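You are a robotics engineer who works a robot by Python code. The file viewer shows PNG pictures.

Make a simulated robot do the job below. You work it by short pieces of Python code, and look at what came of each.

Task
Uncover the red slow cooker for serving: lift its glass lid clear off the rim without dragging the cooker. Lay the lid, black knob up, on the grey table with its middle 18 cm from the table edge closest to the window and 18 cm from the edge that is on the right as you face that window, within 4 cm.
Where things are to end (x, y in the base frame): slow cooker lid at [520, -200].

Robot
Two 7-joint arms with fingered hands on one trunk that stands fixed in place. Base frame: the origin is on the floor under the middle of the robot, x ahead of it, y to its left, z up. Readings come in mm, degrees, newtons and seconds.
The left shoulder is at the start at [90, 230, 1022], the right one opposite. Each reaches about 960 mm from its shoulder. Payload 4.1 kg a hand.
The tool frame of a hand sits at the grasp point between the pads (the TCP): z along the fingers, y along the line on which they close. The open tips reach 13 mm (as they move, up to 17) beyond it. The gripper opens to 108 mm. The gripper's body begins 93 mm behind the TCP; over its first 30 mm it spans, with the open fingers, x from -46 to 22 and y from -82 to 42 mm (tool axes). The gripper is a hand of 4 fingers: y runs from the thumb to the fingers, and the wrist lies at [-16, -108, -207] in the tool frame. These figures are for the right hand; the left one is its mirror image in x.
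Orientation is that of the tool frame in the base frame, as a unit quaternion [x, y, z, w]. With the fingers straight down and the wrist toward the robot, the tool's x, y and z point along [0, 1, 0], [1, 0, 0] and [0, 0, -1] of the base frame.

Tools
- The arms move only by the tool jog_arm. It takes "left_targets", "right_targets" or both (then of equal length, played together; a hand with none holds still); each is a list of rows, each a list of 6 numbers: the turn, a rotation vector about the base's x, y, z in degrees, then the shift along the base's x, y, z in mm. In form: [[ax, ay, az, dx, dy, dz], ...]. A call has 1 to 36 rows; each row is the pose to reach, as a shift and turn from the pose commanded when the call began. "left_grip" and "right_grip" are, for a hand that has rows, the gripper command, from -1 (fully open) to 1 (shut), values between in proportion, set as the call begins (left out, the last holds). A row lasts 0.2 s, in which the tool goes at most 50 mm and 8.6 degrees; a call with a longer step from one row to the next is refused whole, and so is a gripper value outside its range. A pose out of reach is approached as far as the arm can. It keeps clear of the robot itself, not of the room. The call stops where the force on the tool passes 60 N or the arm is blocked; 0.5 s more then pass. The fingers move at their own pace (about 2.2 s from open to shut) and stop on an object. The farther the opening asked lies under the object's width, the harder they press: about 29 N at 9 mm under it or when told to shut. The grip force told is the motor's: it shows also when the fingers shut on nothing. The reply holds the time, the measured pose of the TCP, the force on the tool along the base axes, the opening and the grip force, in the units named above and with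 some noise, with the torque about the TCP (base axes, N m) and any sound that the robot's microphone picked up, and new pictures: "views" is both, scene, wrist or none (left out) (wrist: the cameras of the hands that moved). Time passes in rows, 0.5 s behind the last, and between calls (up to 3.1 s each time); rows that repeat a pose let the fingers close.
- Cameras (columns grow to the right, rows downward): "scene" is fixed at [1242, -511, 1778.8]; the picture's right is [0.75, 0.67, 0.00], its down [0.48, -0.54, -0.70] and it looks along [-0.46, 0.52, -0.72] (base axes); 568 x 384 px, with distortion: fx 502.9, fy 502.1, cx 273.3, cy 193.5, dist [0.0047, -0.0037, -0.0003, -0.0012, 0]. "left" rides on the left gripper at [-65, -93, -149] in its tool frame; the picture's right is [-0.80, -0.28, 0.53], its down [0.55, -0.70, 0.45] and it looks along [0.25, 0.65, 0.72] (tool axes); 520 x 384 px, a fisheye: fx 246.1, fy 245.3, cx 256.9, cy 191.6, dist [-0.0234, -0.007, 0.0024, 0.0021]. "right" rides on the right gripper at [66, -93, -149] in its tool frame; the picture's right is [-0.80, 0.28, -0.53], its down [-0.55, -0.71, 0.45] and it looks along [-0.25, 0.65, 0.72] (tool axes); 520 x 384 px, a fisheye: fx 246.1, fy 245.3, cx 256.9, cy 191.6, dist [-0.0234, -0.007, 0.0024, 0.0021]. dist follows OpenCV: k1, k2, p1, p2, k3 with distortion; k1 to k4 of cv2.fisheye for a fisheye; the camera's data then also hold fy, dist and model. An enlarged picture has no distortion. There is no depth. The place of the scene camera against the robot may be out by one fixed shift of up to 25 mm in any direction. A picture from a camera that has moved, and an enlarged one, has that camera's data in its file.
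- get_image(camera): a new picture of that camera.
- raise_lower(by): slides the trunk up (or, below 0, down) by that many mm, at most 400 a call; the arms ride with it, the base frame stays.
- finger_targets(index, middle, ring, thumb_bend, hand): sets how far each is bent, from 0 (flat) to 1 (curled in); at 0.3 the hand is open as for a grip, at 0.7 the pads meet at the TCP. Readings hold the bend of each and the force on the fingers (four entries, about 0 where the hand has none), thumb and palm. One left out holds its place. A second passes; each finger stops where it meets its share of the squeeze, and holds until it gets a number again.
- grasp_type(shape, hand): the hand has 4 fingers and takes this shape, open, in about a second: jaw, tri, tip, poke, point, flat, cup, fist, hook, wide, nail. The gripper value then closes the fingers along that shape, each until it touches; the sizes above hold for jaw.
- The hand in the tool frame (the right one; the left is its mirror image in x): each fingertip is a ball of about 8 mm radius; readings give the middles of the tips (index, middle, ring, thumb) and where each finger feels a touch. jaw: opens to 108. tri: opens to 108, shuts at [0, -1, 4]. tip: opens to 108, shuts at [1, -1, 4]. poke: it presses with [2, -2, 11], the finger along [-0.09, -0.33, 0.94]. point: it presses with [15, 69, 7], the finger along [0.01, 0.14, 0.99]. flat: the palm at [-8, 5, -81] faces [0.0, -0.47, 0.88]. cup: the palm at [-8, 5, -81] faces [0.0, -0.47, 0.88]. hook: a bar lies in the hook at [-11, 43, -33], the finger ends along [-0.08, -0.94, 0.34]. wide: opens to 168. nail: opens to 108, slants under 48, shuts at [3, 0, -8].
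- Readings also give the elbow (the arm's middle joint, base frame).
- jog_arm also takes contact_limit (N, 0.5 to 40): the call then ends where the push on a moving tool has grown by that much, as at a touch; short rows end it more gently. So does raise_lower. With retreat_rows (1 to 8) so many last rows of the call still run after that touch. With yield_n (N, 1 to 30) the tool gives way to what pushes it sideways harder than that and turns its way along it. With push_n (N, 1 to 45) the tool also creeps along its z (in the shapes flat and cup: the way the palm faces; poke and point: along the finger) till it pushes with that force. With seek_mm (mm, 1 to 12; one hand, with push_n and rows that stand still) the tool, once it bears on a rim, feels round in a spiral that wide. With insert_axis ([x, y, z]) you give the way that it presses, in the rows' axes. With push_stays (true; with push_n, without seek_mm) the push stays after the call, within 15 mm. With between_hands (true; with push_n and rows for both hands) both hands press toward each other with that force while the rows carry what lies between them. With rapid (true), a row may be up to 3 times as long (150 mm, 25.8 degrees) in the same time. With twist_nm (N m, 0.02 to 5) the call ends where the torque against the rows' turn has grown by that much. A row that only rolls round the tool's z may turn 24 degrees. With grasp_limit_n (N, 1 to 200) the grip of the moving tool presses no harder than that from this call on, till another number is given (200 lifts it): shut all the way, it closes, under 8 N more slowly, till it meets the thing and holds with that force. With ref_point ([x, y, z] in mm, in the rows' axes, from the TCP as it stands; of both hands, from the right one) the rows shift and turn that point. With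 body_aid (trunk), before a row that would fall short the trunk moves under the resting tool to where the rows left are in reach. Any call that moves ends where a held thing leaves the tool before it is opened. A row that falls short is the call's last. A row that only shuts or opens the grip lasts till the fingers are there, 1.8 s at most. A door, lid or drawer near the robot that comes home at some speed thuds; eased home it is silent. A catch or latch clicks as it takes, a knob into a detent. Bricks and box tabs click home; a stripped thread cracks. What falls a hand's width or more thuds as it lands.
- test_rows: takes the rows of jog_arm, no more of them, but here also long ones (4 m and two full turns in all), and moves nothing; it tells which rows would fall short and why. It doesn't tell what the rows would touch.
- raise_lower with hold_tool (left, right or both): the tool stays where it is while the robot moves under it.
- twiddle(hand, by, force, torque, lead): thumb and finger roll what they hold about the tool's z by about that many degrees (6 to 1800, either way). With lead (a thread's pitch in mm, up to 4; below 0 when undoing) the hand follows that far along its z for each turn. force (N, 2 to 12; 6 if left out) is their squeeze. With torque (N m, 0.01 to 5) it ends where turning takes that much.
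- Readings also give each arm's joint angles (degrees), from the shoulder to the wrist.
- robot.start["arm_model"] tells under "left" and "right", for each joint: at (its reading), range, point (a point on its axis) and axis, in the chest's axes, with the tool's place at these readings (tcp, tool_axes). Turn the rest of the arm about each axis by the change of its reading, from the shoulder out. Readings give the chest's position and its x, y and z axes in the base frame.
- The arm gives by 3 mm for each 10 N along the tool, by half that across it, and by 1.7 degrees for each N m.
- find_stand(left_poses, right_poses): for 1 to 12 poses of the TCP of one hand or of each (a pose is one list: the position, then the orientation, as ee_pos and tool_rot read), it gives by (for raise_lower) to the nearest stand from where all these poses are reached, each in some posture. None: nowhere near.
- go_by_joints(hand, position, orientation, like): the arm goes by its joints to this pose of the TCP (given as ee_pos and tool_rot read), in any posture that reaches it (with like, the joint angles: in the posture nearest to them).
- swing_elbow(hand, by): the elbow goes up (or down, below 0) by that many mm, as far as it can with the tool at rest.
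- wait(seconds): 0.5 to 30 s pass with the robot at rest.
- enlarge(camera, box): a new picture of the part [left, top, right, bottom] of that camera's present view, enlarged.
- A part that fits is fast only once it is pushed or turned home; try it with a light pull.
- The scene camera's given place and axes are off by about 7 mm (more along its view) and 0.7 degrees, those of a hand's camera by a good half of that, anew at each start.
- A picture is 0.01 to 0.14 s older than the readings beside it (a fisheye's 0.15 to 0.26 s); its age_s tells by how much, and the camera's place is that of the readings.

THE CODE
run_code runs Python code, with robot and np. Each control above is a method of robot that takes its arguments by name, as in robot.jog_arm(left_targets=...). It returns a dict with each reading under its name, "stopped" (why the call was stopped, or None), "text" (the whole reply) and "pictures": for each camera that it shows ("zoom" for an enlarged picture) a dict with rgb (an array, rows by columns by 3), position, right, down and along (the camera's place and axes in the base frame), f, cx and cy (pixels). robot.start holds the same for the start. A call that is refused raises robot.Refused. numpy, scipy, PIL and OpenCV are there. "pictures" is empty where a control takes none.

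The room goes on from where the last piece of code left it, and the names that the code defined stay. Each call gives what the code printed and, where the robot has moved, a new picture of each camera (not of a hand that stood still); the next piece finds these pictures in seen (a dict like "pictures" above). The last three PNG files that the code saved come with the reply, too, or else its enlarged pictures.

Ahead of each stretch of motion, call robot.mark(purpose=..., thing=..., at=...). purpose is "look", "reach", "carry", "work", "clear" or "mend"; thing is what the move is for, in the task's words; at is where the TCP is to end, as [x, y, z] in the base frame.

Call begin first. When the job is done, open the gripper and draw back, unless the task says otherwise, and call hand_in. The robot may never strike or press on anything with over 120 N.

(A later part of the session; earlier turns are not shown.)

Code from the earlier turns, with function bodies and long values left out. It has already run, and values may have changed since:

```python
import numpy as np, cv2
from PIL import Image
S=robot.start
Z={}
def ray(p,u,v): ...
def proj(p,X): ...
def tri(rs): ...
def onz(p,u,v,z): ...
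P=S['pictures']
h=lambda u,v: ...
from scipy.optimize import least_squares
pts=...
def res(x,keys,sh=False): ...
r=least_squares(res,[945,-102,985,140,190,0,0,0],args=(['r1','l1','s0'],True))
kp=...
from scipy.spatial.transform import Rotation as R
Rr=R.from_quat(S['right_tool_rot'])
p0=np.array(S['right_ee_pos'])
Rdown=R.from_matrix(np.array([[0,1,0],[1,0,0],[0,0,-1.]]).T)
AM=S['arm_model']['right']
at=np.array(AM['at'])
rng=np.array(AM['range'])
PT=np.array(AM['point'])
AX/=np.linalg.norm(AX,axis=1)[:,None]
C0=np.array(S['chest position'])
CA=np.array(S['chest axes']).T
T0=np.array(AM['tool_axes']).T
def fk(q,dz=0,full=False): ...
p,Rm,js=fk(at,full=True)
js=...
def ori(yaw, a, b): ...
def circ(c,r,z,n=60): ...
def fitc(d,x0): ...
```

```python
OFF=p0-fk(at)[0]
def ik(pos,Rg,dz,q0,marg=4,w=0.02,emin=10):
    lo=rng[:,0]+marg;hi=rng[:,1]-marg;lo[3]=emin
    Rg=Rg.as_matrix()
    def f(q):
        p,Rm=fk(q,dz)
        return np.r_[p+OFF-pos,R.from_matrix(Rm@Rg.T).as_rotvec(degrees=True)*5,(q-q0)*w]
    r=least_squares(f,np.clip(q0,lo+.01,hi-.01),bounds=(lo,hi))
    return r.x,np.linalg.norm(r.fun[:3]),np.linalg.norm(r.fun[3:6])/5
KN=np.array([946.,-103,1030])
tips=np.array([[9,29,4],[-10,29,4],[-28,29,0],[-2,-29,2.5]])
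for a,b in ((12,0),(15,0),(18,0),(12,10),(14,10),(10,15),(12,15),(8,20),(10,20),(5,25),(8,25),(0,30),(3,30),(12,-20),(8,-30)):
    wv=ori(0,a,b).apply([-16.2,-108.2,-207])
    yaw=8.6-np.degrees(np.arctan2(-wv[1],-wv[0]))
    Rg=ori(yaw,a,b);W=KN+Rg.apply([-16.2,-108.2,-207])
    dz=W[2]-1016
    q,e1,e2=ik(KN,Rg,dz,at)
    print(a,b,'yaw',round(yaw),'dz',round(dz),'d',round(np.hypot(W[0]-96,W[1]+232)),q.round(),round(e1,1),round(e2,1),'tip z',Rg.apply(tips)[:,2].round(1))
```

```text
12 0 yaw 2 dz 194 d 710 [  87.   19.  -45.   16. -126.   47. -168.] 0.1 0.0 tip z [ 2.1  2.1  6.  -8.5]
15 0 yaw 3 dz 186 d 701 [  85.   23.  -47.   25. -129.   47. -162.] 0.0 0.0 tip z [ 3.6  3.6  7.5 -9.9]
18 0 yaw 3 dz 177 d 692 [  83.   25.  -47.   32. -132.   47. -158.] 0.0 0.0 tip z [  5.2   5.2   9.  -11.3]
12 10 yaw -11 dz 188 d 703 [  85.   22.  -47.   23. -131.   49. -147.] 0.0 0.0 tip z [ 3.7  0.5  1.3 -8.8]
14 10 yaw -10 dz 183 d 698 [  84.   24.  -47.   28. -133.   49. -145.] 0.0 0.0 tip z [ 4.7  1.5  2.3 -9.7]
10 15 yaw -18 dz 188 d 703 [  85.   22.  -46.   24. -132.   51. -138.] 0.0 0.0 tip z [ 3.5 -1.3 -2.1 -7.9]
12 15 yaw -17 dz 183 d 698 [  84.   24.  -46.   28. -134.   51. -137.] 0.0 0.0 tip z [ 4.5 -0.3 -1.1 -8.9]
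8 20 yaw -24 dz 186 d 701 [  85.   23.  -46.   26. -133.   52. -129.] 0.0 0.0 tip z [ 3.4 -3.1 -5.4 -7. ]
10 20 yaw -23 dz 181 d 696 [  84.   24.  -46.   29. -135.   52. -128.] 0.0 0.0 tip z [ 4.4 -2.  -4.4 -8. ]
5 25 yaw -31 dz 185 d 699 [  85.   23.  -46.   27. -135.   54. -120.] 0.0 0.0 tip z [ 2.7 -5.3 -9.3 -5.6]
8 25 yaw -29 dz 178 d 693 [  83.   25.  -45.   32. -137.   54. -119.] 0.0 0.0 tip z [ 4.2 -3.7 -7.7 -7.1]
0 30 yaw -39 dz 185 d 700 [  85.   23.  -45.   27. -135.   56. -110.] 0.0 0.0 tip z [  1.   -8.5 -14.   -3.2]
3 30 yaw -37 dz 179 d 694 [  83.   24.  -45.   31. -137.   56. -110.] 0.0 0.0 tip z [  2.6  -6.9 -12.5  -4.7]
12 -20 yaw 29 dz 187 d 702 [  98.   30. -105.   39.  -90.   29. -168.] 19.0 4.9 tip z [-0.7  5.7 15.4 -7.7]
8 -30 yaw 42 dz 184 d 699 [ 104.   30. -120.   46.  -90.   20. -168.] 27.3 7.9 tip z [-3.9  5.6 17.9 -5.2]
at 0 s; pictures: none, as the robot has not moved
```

```python
Rg=ori(-31,5,25)
for dz in (170,200):
    q=at.copy()
    for d in np.linspace(0,dz,5):
        q,e1,e2=ik(p0,Rr,d,q,marg=0)
    print('held',q.round(),round(e1,1),fk(q,dz,True)[2][3].round())
    from scipy.spatial.transform import Slerp
    sl=Slerp([0,1],R.concatenate([Rr,Rg]))
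    for s in np.linspace(0,1,9)[1:]:
        q,e1,e2=ik(p0+(np.array([935,-105,1110])-p0)*s,sl(s),dz,q)
    print('pre',q.round(),round(e1,1))
    qq=q
    for yawp in (0,-20,20):
        q=qq
        for pos,yw in (([946,-103,1035],0),([946,-103,1095],0),([850,-125,1100],.2),([750,-150,1100],.4),([620,-180,1080],.8),([540,-198,980],1),([520,-200,870],1)):
            q,e1,e2=ik(np.array(pos,float),R.from_euler('z',yawp*yw,degrees=True)*Rg,dz,q)
            print(dz,yawp,pos,q.round(),round(e1,1),round(e2,1),'elbow',fk(q,dz,True)[2][3].round())
print(robot.find_stand(right_poses=[[946,-103,1035]+list(Rg.as_quat()),[946,-103,1100]+list(Rg.as_quat()),[520,-200,868]+list(Rg.as_quat())])['text'])
print('bowl',onz(P['scene'],*h(412,318),875).round(),onz(P['left'],*h(786,660),875).round(),onz(P['left'],*h(862,650),875).round())
```

```text
held [  66.   93.  -26.  103.  -88.   91. -150.] 0.0 [ 198. -592. 1267.]
pre [  90.   26.  -42.   30. -135.   63. -121.] 0.0
170 0 [946, -103, 1035] [  86.   23.  -43.   27. -136.   56. -121.] 0.0 0.0 elbow [ 476. -253. 1181.]
170 0 [946, -103, 1095] [  91.   23.  -41.   23. -135.   59. -124.] 0.0 0.0 elbow [ 475. -242. 1217.]
170 0 [850, -125, 1100] [  80.   40.  -44.   66. -135.   76. -106.] 0.0 0.0 elbow [ 452. -366. 1180.]
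170 0 [750, -150, 1100] [  74.   51.  -42.   92. -132.   86.  -95.] 0.0 0.0 elbow [ 416. -440. 1172.]
170 0 [620, -180, 1080] [  67.   63.  -38.  119. -127.   93.  -82.] 0.0 0.0 elbow [ 359. -510. 1168.]
170 0 [540, -198, 980] [  53.   68.  -41.  136. -135.   91.  -71.] 0.0 0.0 elbow [ 310. -546. 1126.]
170 0 [520, -200, 870] [  42.   65.  -49.  137. -153.   86.  -68.] 0.0 0.0 elbow [ 283. -549. 1063.]
170 -20 [946, -103, 1035] [  86.   23.  -43.   27. -136.   56. -121.] 0.0 0.0 elbow [ 476. -253. 1181.]
170 -20 [946, -103, 1095] [  91.   23.  -41.   23. -135.   59. -124.] 0.0 0.0 elbow [ 475. -242. 1217.]
170 -20 [850, -125, 1100] [  81.   39.  -45.   66. -137.   79. -101.] 0.0 0.0 elbow [ 455. -360. 1183.]
170 -20 [750, -150, 1100] [  76.   49.  -44.   92. -135.   92.  -87.] 0.0 0.0 elbow [ 424. -427. 1178.]
170 -20 [620, -180, 1080] [  72.   57.  -42.  118. -132.  109.  -68.] 0.0 0.0 elbow [ 391. -475. 1173.]
170 -20 [540, -198, 980] [  66.   60.  -53.  135. -136.  111.  -49.] 0.0 0.0 elbow [ 369. -498. 1147.]
170 -20 [520, -200, 870] [  55.   57.  -63.  136. -152.  107.  -44.] 0.0 0.0 elbow [ 353. -500. 1081.]
170 20 [946, -103, 1035] [  86.   23.  -43.   27. -136.   56. -121.] 0.0 0.0 elbow [ 476. -253. 1181.]
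170 20 [946, -103, 1095] [  91.   23.  -41.   23. -135.   59. -124.] 0.0 0.0 elbow [ 475. -242. 1217.]
170 20 [850, -125, 1100] [  79.   40.  -43.   66. -132.   74. -110.] 0.0 0.0 elbow [ 451. -371. 1177.]
170 20 [750, -150, 1100] [  72.   52.  -41.   90. -127.   80. -104.] 0.0 0.0 elbow [ 408. -451. 1165.]
170 20 [620, -180, 1080] [  62.   67.  -35.  115. -118.   78. -100.] 0.0 0.0 elbow [ 332. -533. 1160.]
170 20 [540, -198, 980] [  45.   75.  -35.  130. -125.   67.  -95.] 0.0 0.0 elbow [ 260. -577. 1131.]
170 20 [520, -200, 870] [  33.   71.  -40.  131. -143.   61.  -92.] 0.0 0.0 elbow [ 234. -577. 1069.]
held [  61.   95.  -26.  106.  -88.   85. -149.] 0.0 [ 183. -597. 1294.]
pre [  87.   26.  -43.   32. -136.   61. -120.] 0.0
200 0 [946, -103, 1035] [  83.   23.  -43.   27. -137.   54. -120.] 0.0 0.0 elbow [ 475. -254. 1194.]
200 0 [946, -103, 1095] [  88.   23.  -42.   26. -136.   58. -122.] 0.0 0.0 elbow [ 476. -249. 1228.]
200 0 [850, -125, 1100] [  78.   39.  -44.   67. -136.   74. -104.] 0.0 0.0 elbow [ 451. -369. 1193.]
200 0 [750, -150, 1100] [  72.   51.  -43.   93. -134.   84.  -94.] 0.0 0.0 elbow [ 413. -443. 1184.]
200 0 [620, -180, 1080] [  64.   62.  -39.  120. -130.   91.  -81.] 0.0 0.0 elbow [ 356. -512. 1181.]
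200 0 [540, -198, 980] [  50.   67.  -42.  136. -140.   90.  -71.] 0.0 0.0 elbow [ 305. -546. 1136.]
200 0 [520, -200, 870] [  38.   63.  -50.  135. -158.   84.  -68.] 0.0 0.0 elbow [ 276. -547. 1074.]
200 -20 [946, -103, 1035] [  83.   23.  -43.   27. -137.   54. -120.] 0.0 0.0 elbow [ 475. -254. 1194.]
200 -20 [946, -103, 1095] [  88.   23.  -42.   26. -136.   58. -122.] 0.0 0.0 elbow [ 476. -249. 1228.]
200 -20 [850, -125, 1100] [  78.   39.  -45.   68. -139.   77. -100.] 0.0 0.0 elbow [ 453. -363. 1195.]
200 -20 [750, -150, 1100] [  73.   49.  -44.   93. -137.   90.  -86.] 0.0 0.0 elbow [ 422. -429. 1189.]
200 -20 [620, -180, 1080] [  68.   56.  -42.  120. -135.  108.  -67.] 0.0 0.0 elbow [ 388. -477. 1182.]
200 -20 [540, -198, 980] [  60.   58.  -52.  135. -142.  111.  -50.] 0.0 0.0 elbow [ 363. -499. 1145.]
200 -20 [520, -200, 870] [  50.   56.  -62.  134. -158.  106.  -46.] 0.0 0.0 elbow [ 340. -500. 1081.]
200 20 [946, -103, 1035] [  83.   23.  -43.   27. -137.   54. -120.] 0.0 0.0 elbow [ 475. -254. 1194.]
200 20 [946, -103, 1095] [  88.   23.  -42.   26. -136.   58. -122.] 0.0 0.0 elbow [ 476. -249. 1228.]
200 20 [850, -125, 1100] [  77.   40.  -44.   67. -134.   72. -109.] 0.0 0.0 elbow [ 449. -374. 1190.]
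200 20 [750, -150, 1100] [  70.   52.  -41.   92. -129.   78. -103.] 0.0 0.0 elbow [ 405. -454. 1179.]
200 20 [620, -180, 1080] [  59.   67.  -36.  116. -121.   76.  -99.] 0.0 0.0 elbow [ 327. -536. 1176.]
200 20 [540, -198, 980] [  43.   74.  -37.  130. -130.   65.  -94.] 0.0 0.0 elbow [ 257. -577. 1146.]
200 20 [520, -200, 870] [  30.   69.  -42.  130. -147.   59.  -91.] 0.0 0.0 elbow [ 230. -574. 1083.]
by: None
bowl [438. 119. 875.] [456.  99. 875.] [425.  35. 875.]
at 0 s; pictures: scene
```

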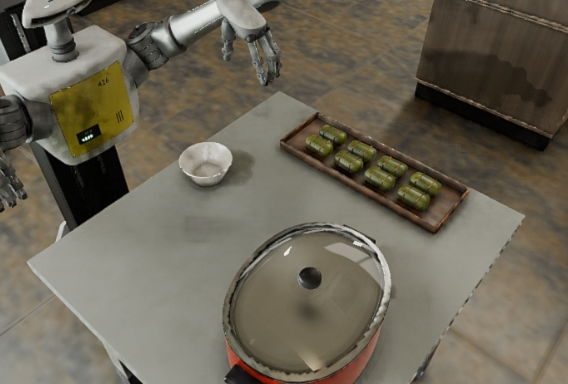

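```python
def yawfor(a,b):
    wv=ori(0,a,b).apply([-16.2,-108.2,-207]);return 8.6-np.degrees(np.arctan2(-wv[1],-wv[0]))
for a,b in ((5,25),(8,25),(10,25),(8,30),(12,30),(8,35),(20,10),(25,0),(15,30)):
    Rq=ori(yawfor(a,b),a,b);qq=list(Rq.as_quat())
    out=[robot.find_stand(right_poses=[pp+qq])['text'] for pp in ([946,-103,1035],[946,-103,1095],[520,-200,868])]
    out.append(robot.find_stand(right_poses=[pp+qq for pp in ([946,-103,1035],[946,-103,1095],[520,-200,868])])['text'])
    print(a,b,round(yawfor(a,b)),out)
```

```text
5 25 -31 ['by: None', 'by: None', 'by: 0.0', 'by: None']
8 25 -29 ['by: None', 'by: None', 'by: 0.0', 'by: None']
10 25 -28 ['by: None', 'by: None', 'by: 0.0', 'by: None']
8 30 -33 ['by: 200.0', 'by: 200.0', 'by: 0.0', 'by: 200.0']
12 30 -31 ['by: 100.0', 'by: 200.0', 'by: 0.0', 'by: 200.0']
8 35 -37 ['by: 100.0', 'by: 200.0', 'by: 0.0', 'by: 200.0']
20 10 -8 ['by: 100.0', 'by: 200.0', 'by: 0.0', 'by: 200.0']
25 0 4 ['by: 100.0', 'by: 200.0', 'by: 0.0', 'by: 200.0']
15 30 -30 ['by: 100.0', 'by: 200.0', 'by: -100.0', 'by: 200.0']
at 0 s; pictures: scene
```

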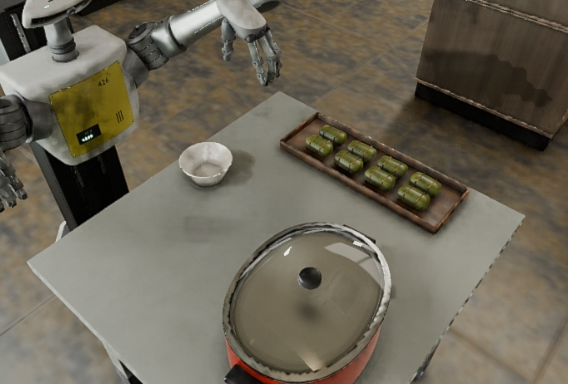

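```python
robot.mark(purpose='reach',thing='slow cooker lid (black knob)',at=[946,-103,1035])
r=robot.raise_lower(by=200,hold_tool='right');print(r['text'])
r=robot.grasp_type(shape='tri',hand='right');print(r['text'])
last=r
pc=np.array(r['right_ee_pos']);Rc=R.from_quat(r['right_tool_rot'])
for a,b in ((5,25),(8,20),(8,25),(5,30),(8,30)):
    Rq=ori(yawfor(a,b),a,b);rv=(Rq*Rc.inv()).as_rotvec(degrees=True)
    rows=[list(rv)+list(np.array(q)-pc) for q in ([925,-110,1105],[946,-103,1075],[946,-103,1035],[946,-103,1095],[620,-180,1080],[520,-200,868])]
    print(a,b,robot.test_rows(right_targets=rows)['text'])
```

```text
time_s: 3.5
left_ee_pos: [574.1, 137.1, 1394.5]
left_tool_rot: [0.706, 0.708, 0.0, -0.001]
left_contact_force: [0.6, -0.1, 0.8]
left_wrist_torque: [0.01, -0.01, -0.01]
left_opening: 107.5
left_grip_force: 0.0
left_shape: jaw
left_bend: [0.3, 0.3, 0.3, 0.3]
left_finger forces: [0.0, 0.1, 0.0, 0.1, 0.0, 0.0]
left_fingertips: [[-8.8, 61.1, 4.1], [10.1, 61.4, 4.2], [28.4, 62.6, -0.4], [7.1, -61.0, 2.1]]
left_joint angles: [111.7, 57.8, -50.8, 81.8, -96.1, 107.3, -132.3]
left_elbow: [368.8, 414.0, 1414.4]
right_ee_pos: [523.4, -382.3, 1224.9]
right_tool_rot: [0.708, 0.707, 0.0, -0.001]
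right_contact_force: [-0.5, 0.9, 0.7]
right_wrist_torque: [-0.02, 0.0, 0.02]
right_opening: 107.6
right_grip_force: 0.0
right_shape: jaw
right_bend: [0.3, 0.3, 0.3, 0.3]
right_finger forces: [0.0, 0.0, 0.0, 0.0, 0.1, 0.1]
right_fingertips: [[8.3, 60.8, 3.9], [-10.3, 62.2, 4.0], [-28.0, 61.8, 0.4], [-6.9, -60.7, 1.9]]
right_joint angles: [59.8, 94.7, -24.1, 106.1, -89.0, 86.3, -148.8]
right_elbow: [182.2, -595.2, 1288.1]
trunk travel left (down, up): [-700.0, 240.0]
chest position: [4.2, -1.4, 1191.9]
chest axes: [[1.0, 0.0, -0.0035], [0.0, 1.0, 0.001], [0.0035, -0.001, 1.0]]
time_s: 4.4
left_ee_pos: [574.1, 137.0, 1394.8]
left_tool_rot: [0.706, 0.708, 0.0, -0.001]
left_contact_force: [-0.1, -0.6, 0.0]
left_wrist_torque: [-0.01, 0.0, -0.03]
left_opening: 107.5
left_grip_force: 0.1
left_shape: jaw
left_bend: [0.3, 0.3, 0.3, 0.3]
left_finger forces: [0.0, 0.0, 0.0, 0.0, 0.1, 0.0]
left_fingertips: [[-8.8, 61.1, 4.1], [10.1, 61.4, 4.2], [28.4, 62.6, -0.4], [7.1, -61.0, 2.1]]
left_joint angles: [111.7, 57.8, -50.8, 81.8, -96.1, 107.3, -132.3]
left_elbow: [368.8, 414.0, 1414.4]
right_ee_pos: [523.4, -382.4, 1225.3]
right_tool_rot: [0.708, 0.707, 0.0, -0.001]
right_contact_force: [-0.2, 0.3, 1.0]
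right_wrist_torque: [0.01, -0.03, 0.01]
right_opening: 105.3
right_grip_force: 0.0
right_shape: tri
right_bend: [0.3, 0.3, 0.94, 0.31]
right_finger forces: [0.0, 0.0, 0.0, 0.0, 0.1, 0.0]
right_fingertips: [[10.2, 61.2, 4.6], [-10.3, 62.2, 4.0], [-28.1, -8.2, -56.4], [-6.9, -60.7, 1.9]]
right_joint angles: [59.9, 94.7, -24.1, 106.0, -89.0, 86.3, -148.9]
right_elbow: [182.2, -595.2, 1288.1]
trunk travel left (down, up): [-700.0, 240.0]
chest position: [4.3, -1.5, 1191.9]
chest axes: [[1.0, 0.0, -0.0036], [0.0, 1.0, 0.0011], [0.0036, -0.0011, 1.0]]
5 25 every row is in reach
right fingertips at the last pose, as now bent (base frame): [[575.0, -222.0, 874.0], [567.0, -238.0, 866.0], [483.0, -235.0, 908.0], [463.0, -174.0, 858.0]]
8 20 every row is in reach
right fingertips at the last pose, as now bent (base frame): [[577.0, -215.0, 877.0], [571.0, -233.0, 870.0], [486.0, -235.0, 911.0], [461.0, -181.0, 855.0]]
8 25 every row is in reach
right fingertips at the last pose, as now bent (base frame): [[576.0, -220.0, 877.0], [569.0, -237.0, 869.0], [482.0, -236.0, 907.0], [463.0, -176.0, 855.0]]
5 30 every row is in reach
right fingertips at the last pose, as now bent (base frame): [[573.0, -226.0, 875.0], [565.0, -241.0, 865.0], [479.0, -236.0, 903.0], [465.0, -169.0, 858.0]]
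8 30 every row is in reach
right fingertips at the last pose, as now bent (base frame): [[574.0, -224.0, 878.0], [566.0, -240.0, 869.0], [478.0, -236.0, 903.0], [465.0, -171.0, 855.0]]
at 4 s; pictures: scene, left
```

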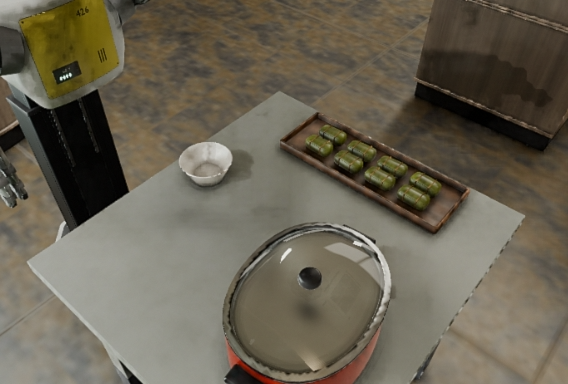

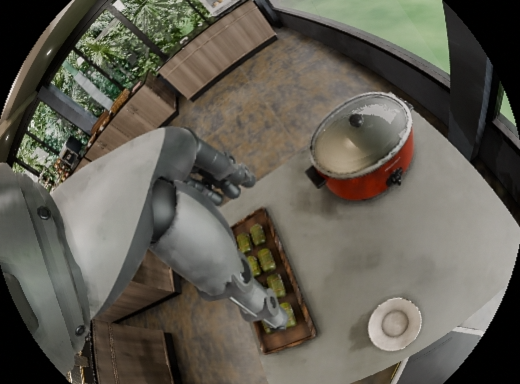

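```python
A_,B_=6,23
Rg=ori(yawfor(A_,B_),A_,B_)
def brief(r):
    print('stopped',r['stopped'])
    for l in r['text'].split('\n'):
        if not l.startswith('left_') and not l.startswith('chest axes'): print(l)
def path(pc,Rc,pt,Rt,n):
    rv=(Rt*Rc.inv()).as_rotvec(degrees=True);s=np.linspace(0,1,n+1)[1:];s=3*s**2-2*s**3
    return [list(rv*k)+list((np.array(pt)-pc)*k) for k in s]
PRE=np.array([940,-104,1088.])
rows=path(pc,Rc,PRE,Rg,17)
t=robot.test_rows(right_targets=rows)['text'];print(t)
if 'every row' in t:
    r=robot.jog_arm(right_targets=rows,right_grip=-0.4,views='both');brief(r);last=r
    cmd=PRE.copy()
    pr=robot.get_image(camera='right')['pictures']['right']
    u,v=proj(pr,[946,-103,1038])[0];print(u,v)
    Z['r2']=robot.enlarge(camera='right',box=[int(u-50),int(v-50),int(u+50),int(v+50)])['pictures']['zoom']
```

```text
every row is in reach
right fingertips at the last pose, as now bent (base frame): [[996.0, -123.0, 1095.0], [989.0, -140.0, 1087.0], [904.0, -139.0, 1129.0], [882.0, -80.0, 1077.0]]
stopped None
time_s: 8.8
right_ee_pos: [937.8, -104.9, 1088.5]
right_tool_rot: [0.836, 0.51, 0.196, -0.057]
right_contact_force: [-0.7, 0.1, 0.5]
right_wrist_torque: [-0.01, 0.0, -0.01]
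right_opening: 77.2
right_grip_force: 0.1
right_shape: tri
right_bend: [0.42, 0.42, 0.95, 0.41]
right_finger forces: [0.0, 0.0, 0.1, 0.0, 0.0, 0.0]
right_fingertips: [[9.2, 45.3, 5.5], [-9.5, 45.4, 3.9], [-27.2, -8.4, -60.7], [-5.0, -45.4, 3.0]]
right_joint angles: [86.3, 25.6, -43.0, 31.6, -135.7, 59.6, -122.9]
right_elbow: [474.6, -266.4, 1221.9]
right joints allow a turn about the tool's z of: [10.0, -30.0]
trunk travel left (down, up): [-700.0, 240.0]
chest position: [5.7, -0.0, 1191.5]
241.23032097334615 260.47099253682086
at 9 s; pictures: scene, right, 067_zoom.png
```

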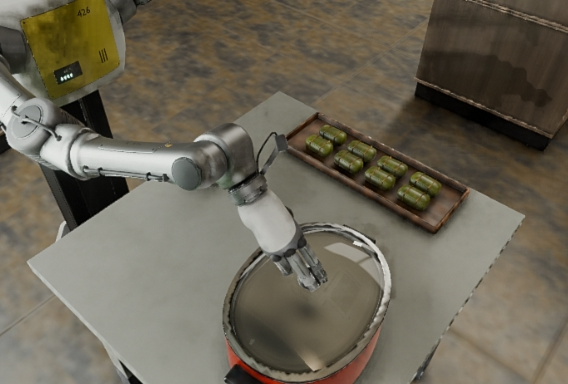

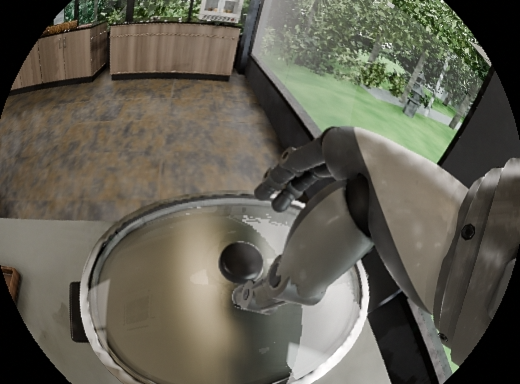

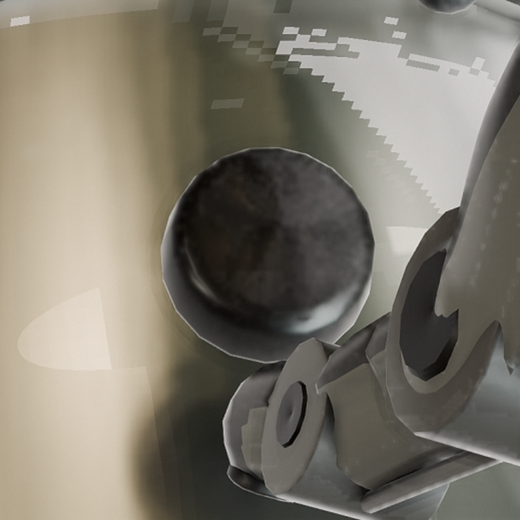

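```python
p=Z['r2'];print({a:b for a,b in p.items() if a!='rgb'})
im=cv2.cvtColor(p['rgb'],cv2.COLOR_RGB2BGR).copy()
for c,rr,zz,col in (([946,-103],22,1032,(0,255,0)),([946,-103],20,1044,(0,0,255))):
    q=proj(p,circ(c,rr,zz))
    cv2.polylines(im,[q.round().astype(np.int32)],True,col,1)
Rc=R.from_quat(last['right_tool_rot']);pc=np.array(last['right_ee_pos'])
T=pc+Rc.apply(last['right_fingertips']);print(T.round(1))
for q in proj(p,T): cv2.circle(im,tuple(int(x) for x in q),4,(255,0,0),-1)
cv2.imwrite('o.png',cv2.resize(im,None,fx=1.6,fy=1.6))
print(tri([ray(p,268,255),ray(Z['r'],281,262),ray(Z['l'],237,268)]))
for zz in (1032,1036,1040): print(onz(p,268,255,zz).round(1))
print(fitc({'r2':[(162,260),(168,290),(182,318),(203,340),(230,355),(262,361),(345,335),(365,300),(373,265)]},[945,-102,1032,22]))
for zz in (1030,1034):
    X=np.array([onz(p,*q,zz) for q in [(162,260),(168,290),(182,318),(203,340),(230,355),(262,361),(345,335),(365,300),(373,265)]])
    print(zz,least_squares(lambda x:np.linalg.norm(X[:,:2]-x[:2],axis=1)-x[2],[946,-103,22]).x.round(1))
```

```text
{'position': array([ 842.3,  -50. , 1238.7]), 'right': array([-0.2189, -0.9526,  0.2112]), 'down': array([-0.7188,  0.0111, -0.6951]), 'along': array([ 0.6599, -0.3039, -0.6872]), 'f': 1110.1, 'cx': 342.5, 'cy': -83.8, 'age_s': 0.217}
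[[ 982.6 -117.1 1091.7]
 [ 974.7 -133.1 1086. ]
 [ 903.1 -141.4 1132.8]
 [ 896.9  -86.7 1079.1]]
(array([ 942.74223535, -102.33704587, 1038.7866384 ]), [0.9, 1.4, 1.9])
[ 945.3 -103.5 1032. ]
[ 943.3 -102.5 1036. ]
[ 941.3 -101.5 1040. ]
(array([ 842.3,  -50. , 1238.7,    0. ]), np.float64(0.0))
1030 [ 945.8 -104.1   21.8]
1034 [ 943.8 -103.    21.4]
at 9 s; pictures: o.png
```

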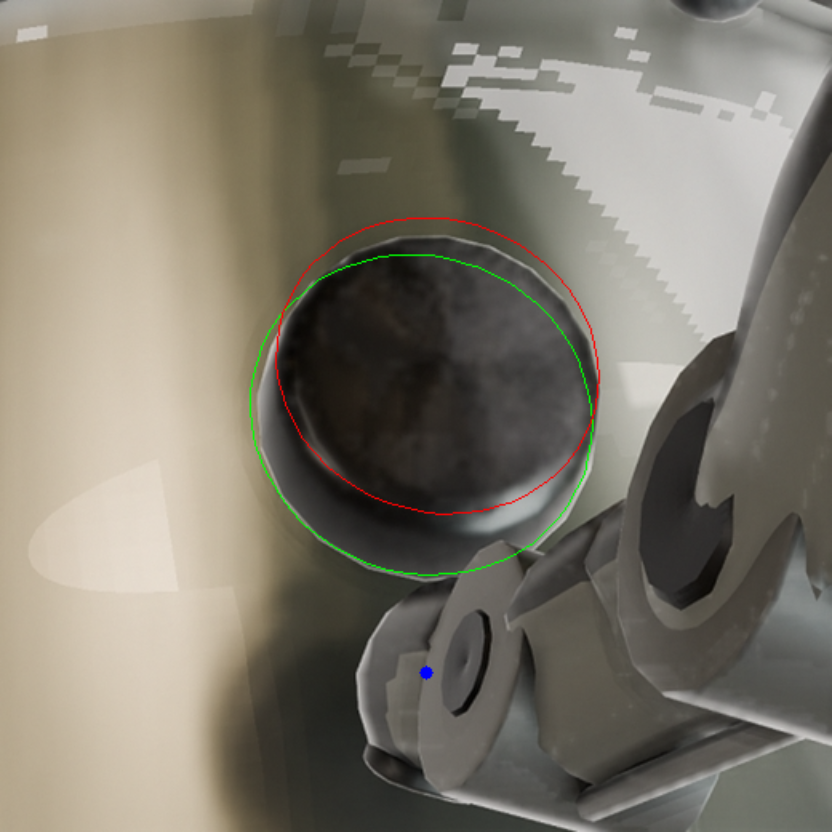

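```python
G=np.array([943,-104,1035.]);d=G-pc
rows=[[0,0,0,d[0]*a,d[1]*a,d[2]*b] for a,b in ((.6,.25),(1,.55),(1,.8),(1,.95),(1,1))]
r=robot.jog_arm(right_targets=rows,contact_limit=5,views='both');brief(r);last=r
pr=robot.get_image(camera='right')['pictures']['right']
u,v=proj(pr,[944,-103,1036])[0]
Z['r3']=robot.enlarge(camera='right',box=[int(u-60),int(v-60),int(u+60),int(v+60)])['pictures']['zoom']
Z['s3']=robot.enlarge(camera='scene',box=[260,240,360,310])['pictures']['zoom']
pl=robot.get_image(camera='left')['pictures']['left'];u,v=proj(pl,[944,-103,1036])[0]
Z['l3']=robot.enlarge(camera='left',box=[int(u-30),int(v-30),int(u+30),int(v+30)])['pictures']['zoom']
Rc=R.from_quat(last['right_tool_rot']);pc=np.array(last['right_ee_pos'])
print((pc+Rc.apply(last['right_fingertips'])).round(1))
```

```text
stopped None
time_s: 11.5
right_ee_pos: [943.1, -103.9, 1035.8]
right_tool_rot: [0.836, 0.51, 0.196, -0.057]
right_contact_force: [0.5, 0.3, 0.7]
right_wrist_torque: [0.0, -0.04, -0.04]
right_opening: 77.2
right_grip_force: 0.1
right_shape: tri
right_bend: [0.42, 0.42, 0.95, 0.41]
right_finger forces: [0.0, 0.0, 0.0, 0.0, 0.0, 0.0]
right_fingertips: [[9.2, 45.3, 5.5], [-9.5, 45.4, 3.9], [-27.2, -8.4, -60.7], [-5.0, -45.4, 3.0]]
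right_joint angles: [83.3, 23.7, -44.4, 29.3, -136.4, 54.6, -122.2]
right_elbow: [475.8, -260.4, 1193.1]
right joints allow a turn about the tool's z of: [10.0, -30.0]
trunk travel left (down, up): [-700.0, 240.0]
chest position: [5.8, 0.2, 1191.5]
[[ 987.9 -116.1 1039. ]
 [ 980.  -132.1 1033.3]
 [ 908.4 -140.4 1080.1]
 [ 902.2  -85.7 1026.4]]
at 12 s; pictures: scene, right, 071_zoom.png, 072_zoom.png, 074_zoom.png
```

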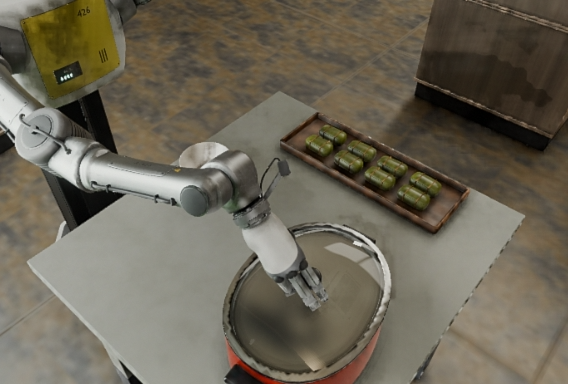

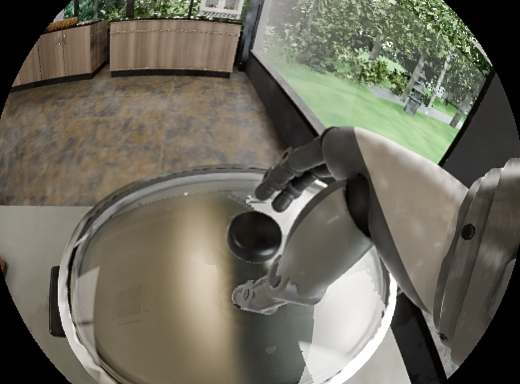

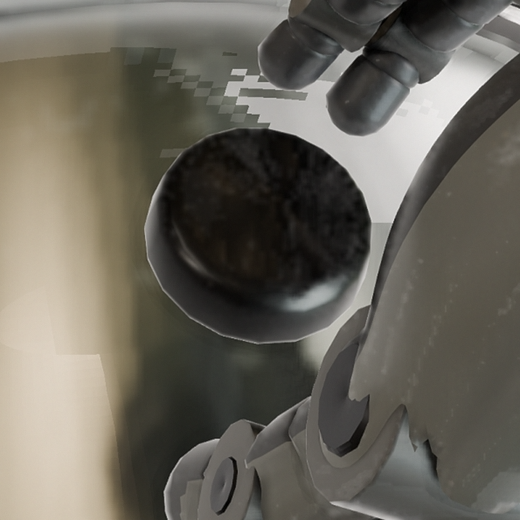

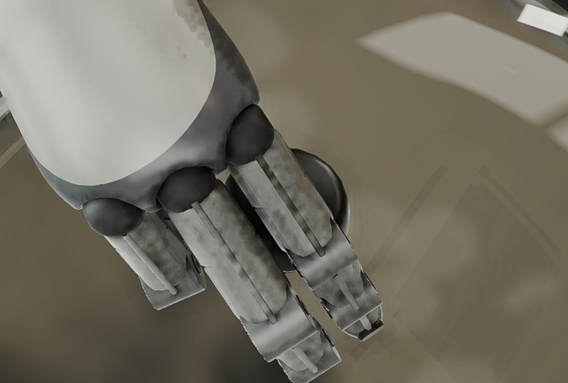

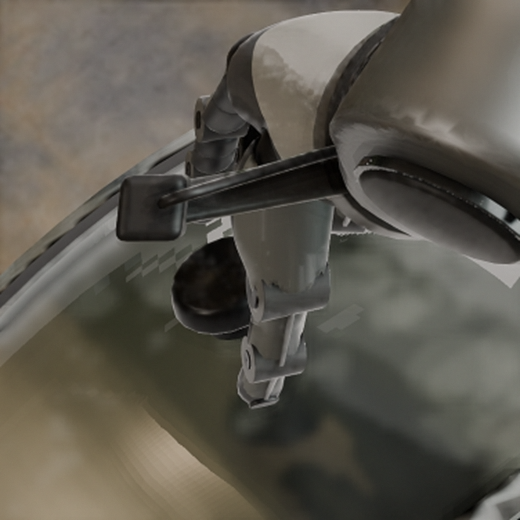

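```python
p=Z['r3']
T=pc+Rc.apply(last['right_fingertips']);print(proj(p,T).round())
e=[(146,240),(152,270),(168,300),(195,323),(228,338),(265,343),(305,339),(340,320),(360,290),(370,255)]
for zz in (1028,1030,1032,1034):
    X=np.array([onz(p,*q,zz) for q in e])
    print(zz,least_squares(lambda x:np.linalg.norm(X[:,:2]-x[:2],axis=1)-x[2],[946,-103,22]).x.round(1))
print(tri([ray(p,258,236),ray(Z['r2'],268,255),ray(Z['r'],281,262)]))
print(tri([ray(p,258,236),ray(Z['r2'],268,255)]))
print('tips seen vs knob', onz(p,290,58,T[0,2]).round(1),onz(p,357,103,T[1,2]).round(1))
```

```text
[[281.  61.]
 [351. 103.]
 [627. 260.]
 [205. 502.]]
1028 [ 949.7 -104.7   22.6]
1030 [ 948.4 -104.    22.4]
1032 [ 947.1 -103.3   22.1]
1034 [ 945.8 -102.6   21.8]
(array([ 943.96389268, -102.13514161, 1036.53376193]), [0.9, 0.9, 0.1])
(array([ 939.94684396,  -99.93105695, 1043.59475856]), [0.7, 0.7])
tips seen vs knob [ 988.8 -118.4 1039. ] [ 980.  -133.5 1033.3]
at 12 s; pictures: none, as the robot has not moved
```

```python
r=robot.jog_arm(right_targets=[[0,0,0,1.5,1.5,-1.5]]*6,right_grip=1,views='both');brief(r);last=r
Rc=R.from_quat(last['right_tool_rot']);pc=np.array(last['right_ee_pos'])
print((pc+Rc.apply(last['right_fingertips'])).round(1))
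Z['r4']=robot.enlarge(camera='right',box=[195,178,315,298])['pictures']['zoom']
Z['s4']=robot.enlarge(camera='scene',box=[200,200,420,384])['pictures']['zoom']
```

```text
stopped None
time_s: 13.3
right_ee_pos: [946.4, -104.2, 1034.0]
right_tool_rot: [0.836, 0.51, 0.196, -0.057]
right_contact_force: [1.1, -1.1, -0.4]
right_mean force: [0.45, -0.31, 0.11]
right_wrist_torque: [-0.01, 0.01, -0.01]
right_opening: 34.8
right_grip_force: 15.0
right_shape: tri
right_bend: [0.56, 0.58, 0.95, 0.55]
right_finger forces: [2.3, 0.9, 0.0, 0.1, 1.7, 0.1]
right_fingertips: [[10.1, 24.2, 5.1], [-9.1, 23.7, 5.1], [-27.2, -8.4, -60.7], [-2.1, -28.8, 3.7]]
right_touch: [[7.5, 19.1, 3.8], [-6.8, 18.4, 0.6], -, [-1.1, -25.4, 3.3]]
right_joint angles: [83.5, 23.1, -44.2, 27.9, -136.3, 54.0, -122.8]
right_elbow: [474.8, -256.0, 1197.9]
right joints allow a turn about the tool's z of: [10.0, -30.0]
trunk travel left (down, up): [-700.0, 240.0]
chest position: [6.0, 0.1, 1191.5]
[[ 973.  -105.8 1035.7]
 [ 964.8 -121.5 1028.3]
 [ 911.7 -140.7 1078.3]
 [ 921.4  -91.2 1026.8]]
at 13 s; pictures: scene, right, 077_zoom.png, 078_zoom.png
```

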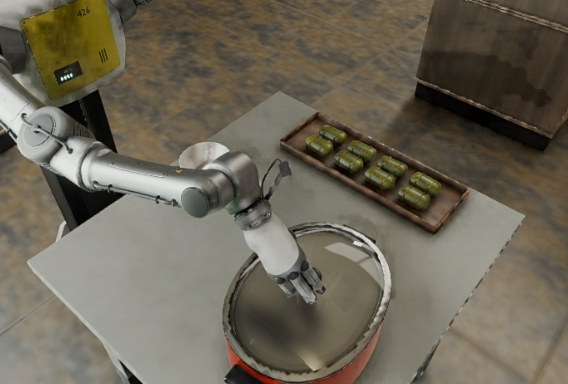

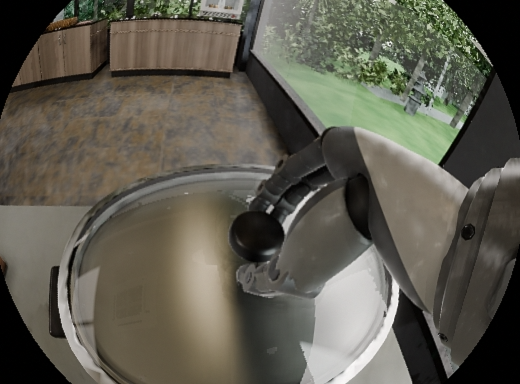

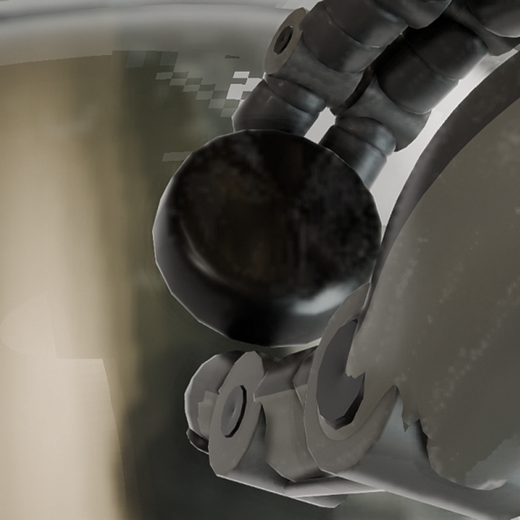

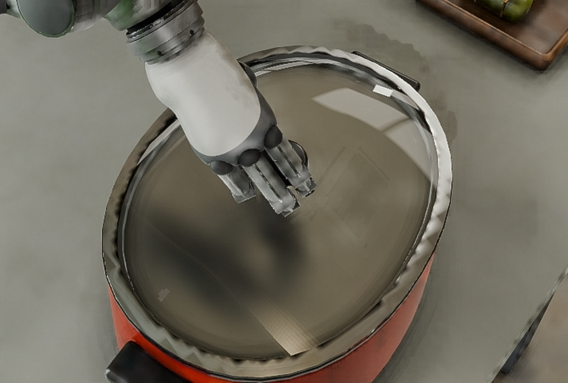

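```python
robot.mark(purpose='carry',thing='slow cooker lid',at=[520,-200,870])
r=robot.jog_arm(right_targets=[[0,0,0,0,0,z] for z in (0.5,2,5,9,14,19,23,25)],views='both');brief(r);last=r
Rc=R.from_quat(last['right_tool_rot']);pc=np.array(last['right_ee_pos'])
print((pc+Rc.apply(last['right_fingertips'])).round(1))
Z['r5']=robot.enlarge(camera='right',box=[195,178,315,298])['pictures']['zoom']
Z['s5']=robot.enlarge(camera='scene',box=[200,200,420,384])['pictures']['zoom']
Z['l5']=robot.enlarge(camera='left',box=[295,80,425,210])['pictures']['zoom']
```

```text
stopped None
time_s: 16.2
right_ee_pos: [946.2, -100.5, 1058.0]
right_tool_rot: [0.836, 0.511, 0.195, -0.057]
right_contact_force: [0.7, 0.4, -3.8]
right_wrist_torque: [-0.02, 0.05, 0.05]
right_opening: 28.2
right_grip_force: 28.7
right_shape: tri
right_bend: [0.57, 0.61, 1.0, 0.56]
right_finger forces: [16.2, 22.8, 0.0, 0.0, 34.5, 0.0]
right_fingertips: [[9.6, 23.7, 4.7], [-9.1, 20.1, 3.8], [-27.1, -4.9, -70.3], [-1.7, -24.8, 2.5]]
right_touch: [[8.5, 19.9, 3.8], [-8.2, 18.9, 3.7], -, [-1.0, -22.8, 0.9]]
right_joint angles: [85.5, 23.6, -44.2, 27.9, -135.5, 55.8, -123.3]
right_elbow: [475.3, -253.7, 1206.7]
right joints allow a turn about the tool's z of: [10.0, -30.0]
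trunk travel left (down, up): [-700.0, 240.0]
chest position: [7.7, 0.4, 1191.7]
[[ 972.1 -102.3 1059.8]
 [ 961.2 -116.4 1053.1]
 [ 912.2 -141.4 1111.6]
 [ 924.5  -89.5 1052.5]]
at 16 s; pictures: scene, right, 081_zoom.png, 082_zoom.png, 083_zoom.png
```

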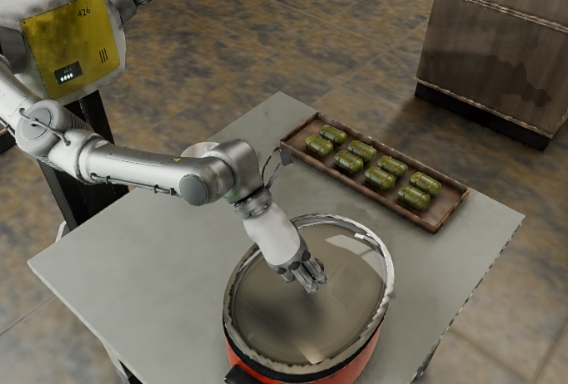

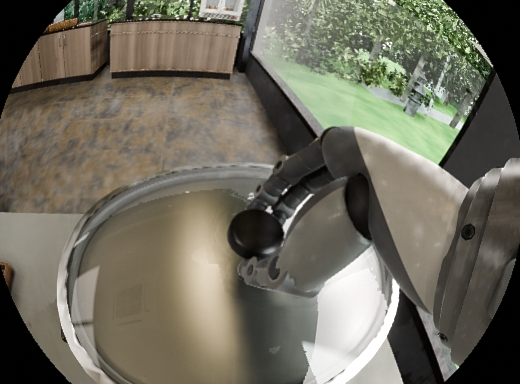

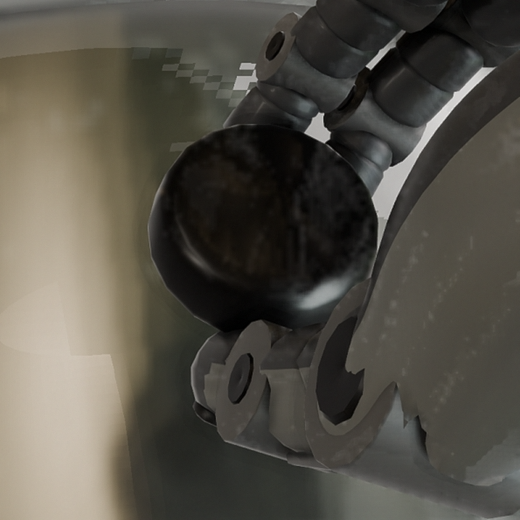

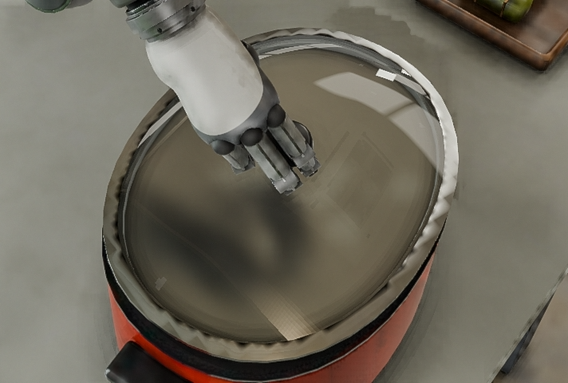

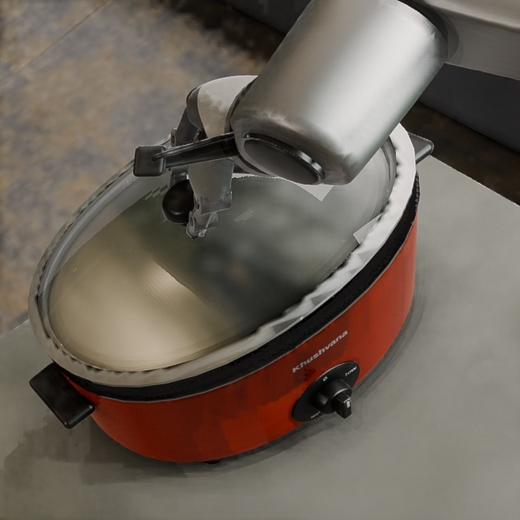

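```python
from scipy.interpolate import PchipInterpolator, CubicSpline
W=np.array([pc,[942,-101,1085],[905,-110,1103],[800,-135,1105],[700,-158,1100],[620,-177,1078],[555,-192,1015],[526,-199,950],[520,-200,903]],float)
L=np.r_[0,np.cumsum(np.linalg.norm(np.diff(W,axis=0),axis=1))]
sp=PchipInterpolator(L,W)
n=26;s=np.linspace(0,1,n+1)[1:];s=3*s**2-2*s**3
Q=sp(s*L[-1]);yw=np.clip((s-0.1)/0.85,0,1);yw=20*(3*yw**2-2*yw**3)
rows=[[0,0,float(y)]+list(q-pc) for q,y in zip(Q,yw)]
print(Q.round().tolist(),np.linalg.norm(np.diff(Q,axis=0),axis=1).max())
t=robot.test_rows(right_targets=rows+[[0,0,20]+list(np.array([520,-200,860])-pc)])['text'];print(t)
if 'every row' in t:
    r=robot.jog_arm(right_targets=rows,views='both');brief(r);last=r
    Rc=R.from_quat(last['right_tool_rot']);pc=np.array(last['right_ee_pos'])
    Z['s6']=robot.enlarge(camera='scene',box=[10,140,270,340])['pictures']['zoom']
    P6={k:robot.get_image(camera=k)['pictures'][k] for k in ('scene','left','right')}
    u,v=proj(P6['left'],[520,-200,860])[0];print(u,v)
    Z['l6']=robot.enlarge(camera='left',box=[int(u-80),int(v-80),min(520,int(u+80)),min(384,int(v+80))])['pictures']['zoom']
```

```text
[[946.0, -101.0, 1061.0], [946.0, -101.0, 1069.0], [943.0, -101.0, 1081.0], [937.0, -102.0, 1091.0], [919.0, -106.0, 1100.0], [897.0, -112.0, 1103.0], [874.0, -118.0, 1104.0], [847.0, -124.0, 1105.0], [818.0, -131.0, 1105.0], [788.0, -138.0, 1105.0], [756.0, -145.0, 1104.0], [724.0, -152.0, 1102.0], [692.0, -160.0, 1099.0], [660.0, -168.0, 1093.0], [630.0, -175.0, 1082.0], [603.0, -181.0, 1068.0], [580.0, -186.0, 1047.0], [561.0, -191.0, 1024.0], [547.0, -194.0, 1002.0], [535.0, -197.0, 979.0], [528.0, -199.0, 958.0], [524.0, -199.0, 940.0], [522.0, -200.0, 924.0], [520.0, -200.0, 913.0], [520.0, -200.0, 906.0], [520.0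, -200.0, 903.0]] 34.05714243369712
every row is in reach
right fingertips at the last pose, as now bent (base frame): [[543.0, -193.0, 862.0], [537.0, -211.0, 855.0], [500.0, -251.0, 914.0], [494.0, -198.0, 854.0]]
stopped None
time_s: 22.6
right_ee_pos: [517.7, -201.6, 902.9]
right_tool_rot: [0.735, 0.646, 0.184, -0.091]
right_contact_force: [0.0, 0.4, -4.6]
right_wrist_torque: [0.0, 0.02, 0.0]
right_opening: 27.1
right_grip_force: 29.5
right_shape: tri
right_bend: [0.58, 0.62, 1.0, 0.55]
right_finger forces: [16.8, 24.5, 0.0, 0.1, 37.4, 0.0]
right_fingertips: [[8.6, 23.8, 4.7], [-10.2, 19.2, 4.1], [-27.1, -4.9, -70.3], [-1.7, -24.8, 2.5]]
right_touch: [[7.7, 19.8, 4.4], [-10.3, 18.3, 4.5], -, [-1.8, -22.2, 1.7]]
right_joint angles: [33.8, 71.4, -40.8, 131.7, -142.3, 60.9, -93.8]
right_elbow: [236.4, -579.2, 1106.9]
right joints allow a turn about the tool's z of: [310.0, -40.0]
trunk travel left (down, up): [-700.0, 240.0]
chest position: [4.4, -0.5, 1194.7]
471.9197403535795 238.84914380218865
at 23 s; pictures: scene, right, 087_zoom.png, 091_zoom.png
```

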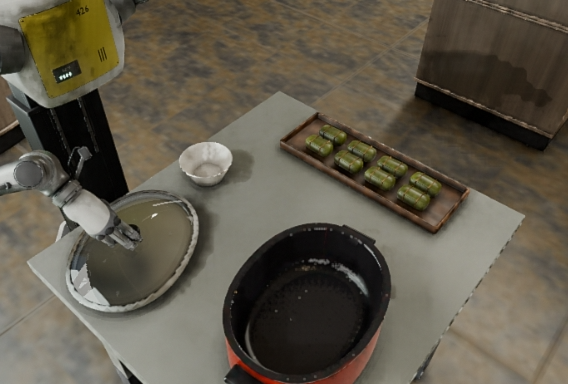

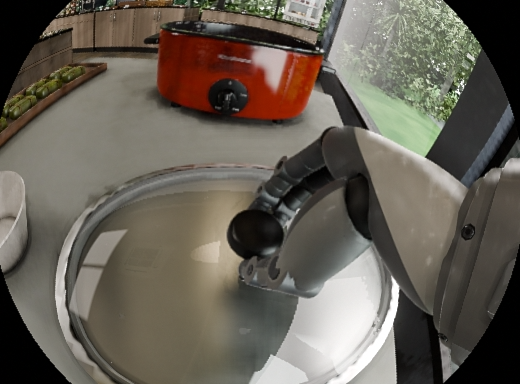

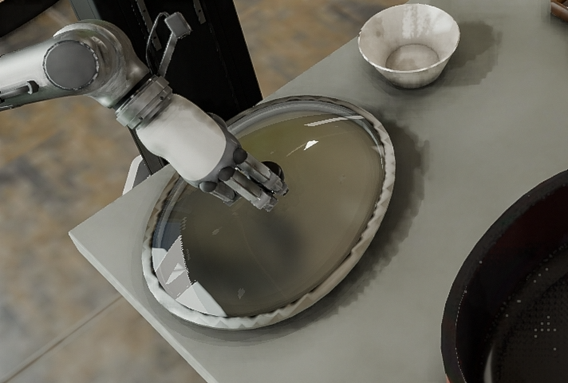

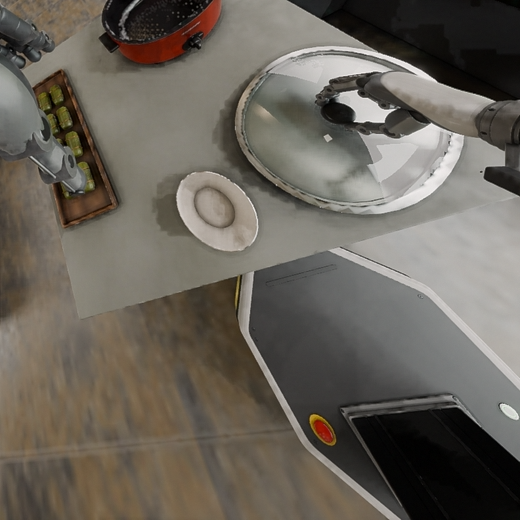

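```python
zs=[-5,-10,-15,-19,-23,-26,-29,-32,-34,-36,-38,-40,-42,-44,-46,-48,-50]
rows=[[0,0,0,2.3*min(1,(i+1)/3),1.5*min(1,(i+1)/3),z] for i,z in enumerate(zs)]
r=robot.jog_arm(right_targets=rows,contact_limit=3.5,views='both');brief(r);last=r
Rc=R.from_quat(last['right_tool_rot']);pc=np.array(last['right_ee_pos'])
Z['s7']=robot.enlarge(camera='scene',box=[20,170,230,330])['pictures']['zoom']
```

```text
stopped stopped in row 7 (right hand): the force on the tool changed by as much as was asked; the commanded pose now lies on the row's line, as far along as the tool got
time_s: 24.6
right_ee_pos: [521.5, -199.2, 878.2]
right_tool_rot: [0.736, 0.646, 0.184, -0.09]
right_contact_force: [-1.5, 0.0, -2.1]
right_wrist_torque: [-0.11, 0.0, -0.01]
right_opening: 27.1
right_grip_force: 28.5
right_shape: tri
right_bend: [0.58, 0.62, 1.0, 0.56]
right_finger forces: [17.3, 26.3, 0.1, 0.0, 38.6, 0.0]
right_fingertips: [[8.6, 23.8, 4.7], [-10.2, 19.2, 4.1], [-27.1, -4.9, -70.3], [-1.7, -24.8, 2.5]]
right_touch: [[7.5, 19.9, 3.5], [-9.7, 17.1, 4.7], -, [-1.6, -23.2, 1.7]]
right_joint angles: [32.1, 69.3, -42.3, 130.0, -146.0, 59.6, -94.0]
right_elbow: [234.8, -577.9, 1089.7]
right joints allow a turn about the tool's z of: [320.0, -40.0]
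trunk travel left (down, up): [-702.0, 238.0]
chest position: [4.2, -0.5, 1194.6]
stopped in row 7 (right hand): the force on the tool changed by as much as was asked; the commanded pose now lies on the row's line, as far along as the tool got
at 25 s; pictures: scene, right, 094_zoom.png
```

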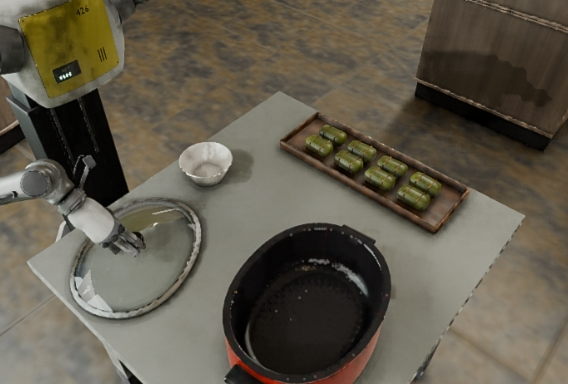

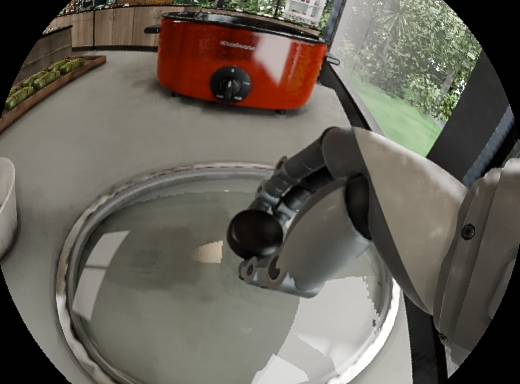

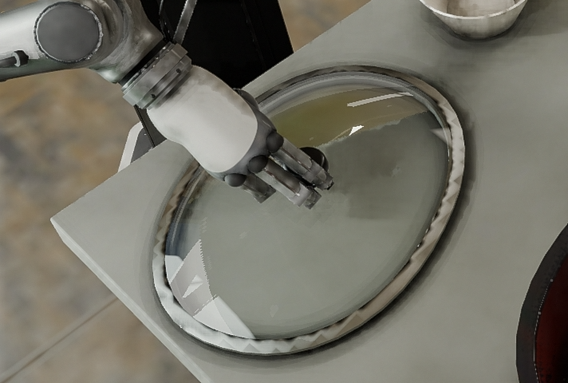

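```python
r=robot.jog_arm(right_targets=[[0,0,0,0,0,-z] for z in (1,2,3,4,5,6,7,8)],contact_limit=3.5,views='both');brief(r);last=r
Rc=R.from_quat(last['right_tool_rot']);pc=np.array(last['right_ee_pos'])
Z['s8']=robot.enlarge(camera='scene',box=[20,170,230,330])['pictures']['zoom']
```

```text
stopped stopped in row 3 (right hand): the force on the tool changed by as much as was asked; the commanded pose now lies on the row's line, as far along as the tool got
time_s: 25.8
right_ee_pos: [520.2, -200.3, 879.6]
right_tool_rot: [0.735, 0.646, 0.184, -0.091]
right_contact_force: [0.2, -1.0, -3.4]
right_wrist_torque: [-0.06, -0.02, -0.06]
right_opening: 27.1
right_grip_force: 29.0
right_shape: tri
right_bend: [0.58, 0.62, 1.0, 0.55]
right_finger forces: [17.4, 26.2, 0.0, 0.1, 40.0, 0.0]
right_fingertips: [[8.6, 23.8, 4.7], [-10.0, 19.2, 3.9], [-27.1, -4.9, -70.3], [-1.7, -24.8, 2.5]]
right_touch: [[7.5, 20.6, 4.5], [-8.6, 17.0, 4.6], -, [-2.5, -23.8, 1.2]]
right_joint angles: [32.0, 69.4, -42.3, 130.1, -145.9, 59.6, -94.0]
right_elbow: [235.6, -572.7, 1092.5]
right joints allow a turn about the tool's z of: [320.0, -40.0]
trunk travel left (down, up): [-702.0, 238.0]
chest position: [4.0, -0.6, 1194.6]
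stopped in row 3 (right hand): the force on the tool changed by as much as was asked; the commanded pose now lies on the row's line, as far along as the tool got
at 26 s; pictures: scene, 097_zoom.png
```

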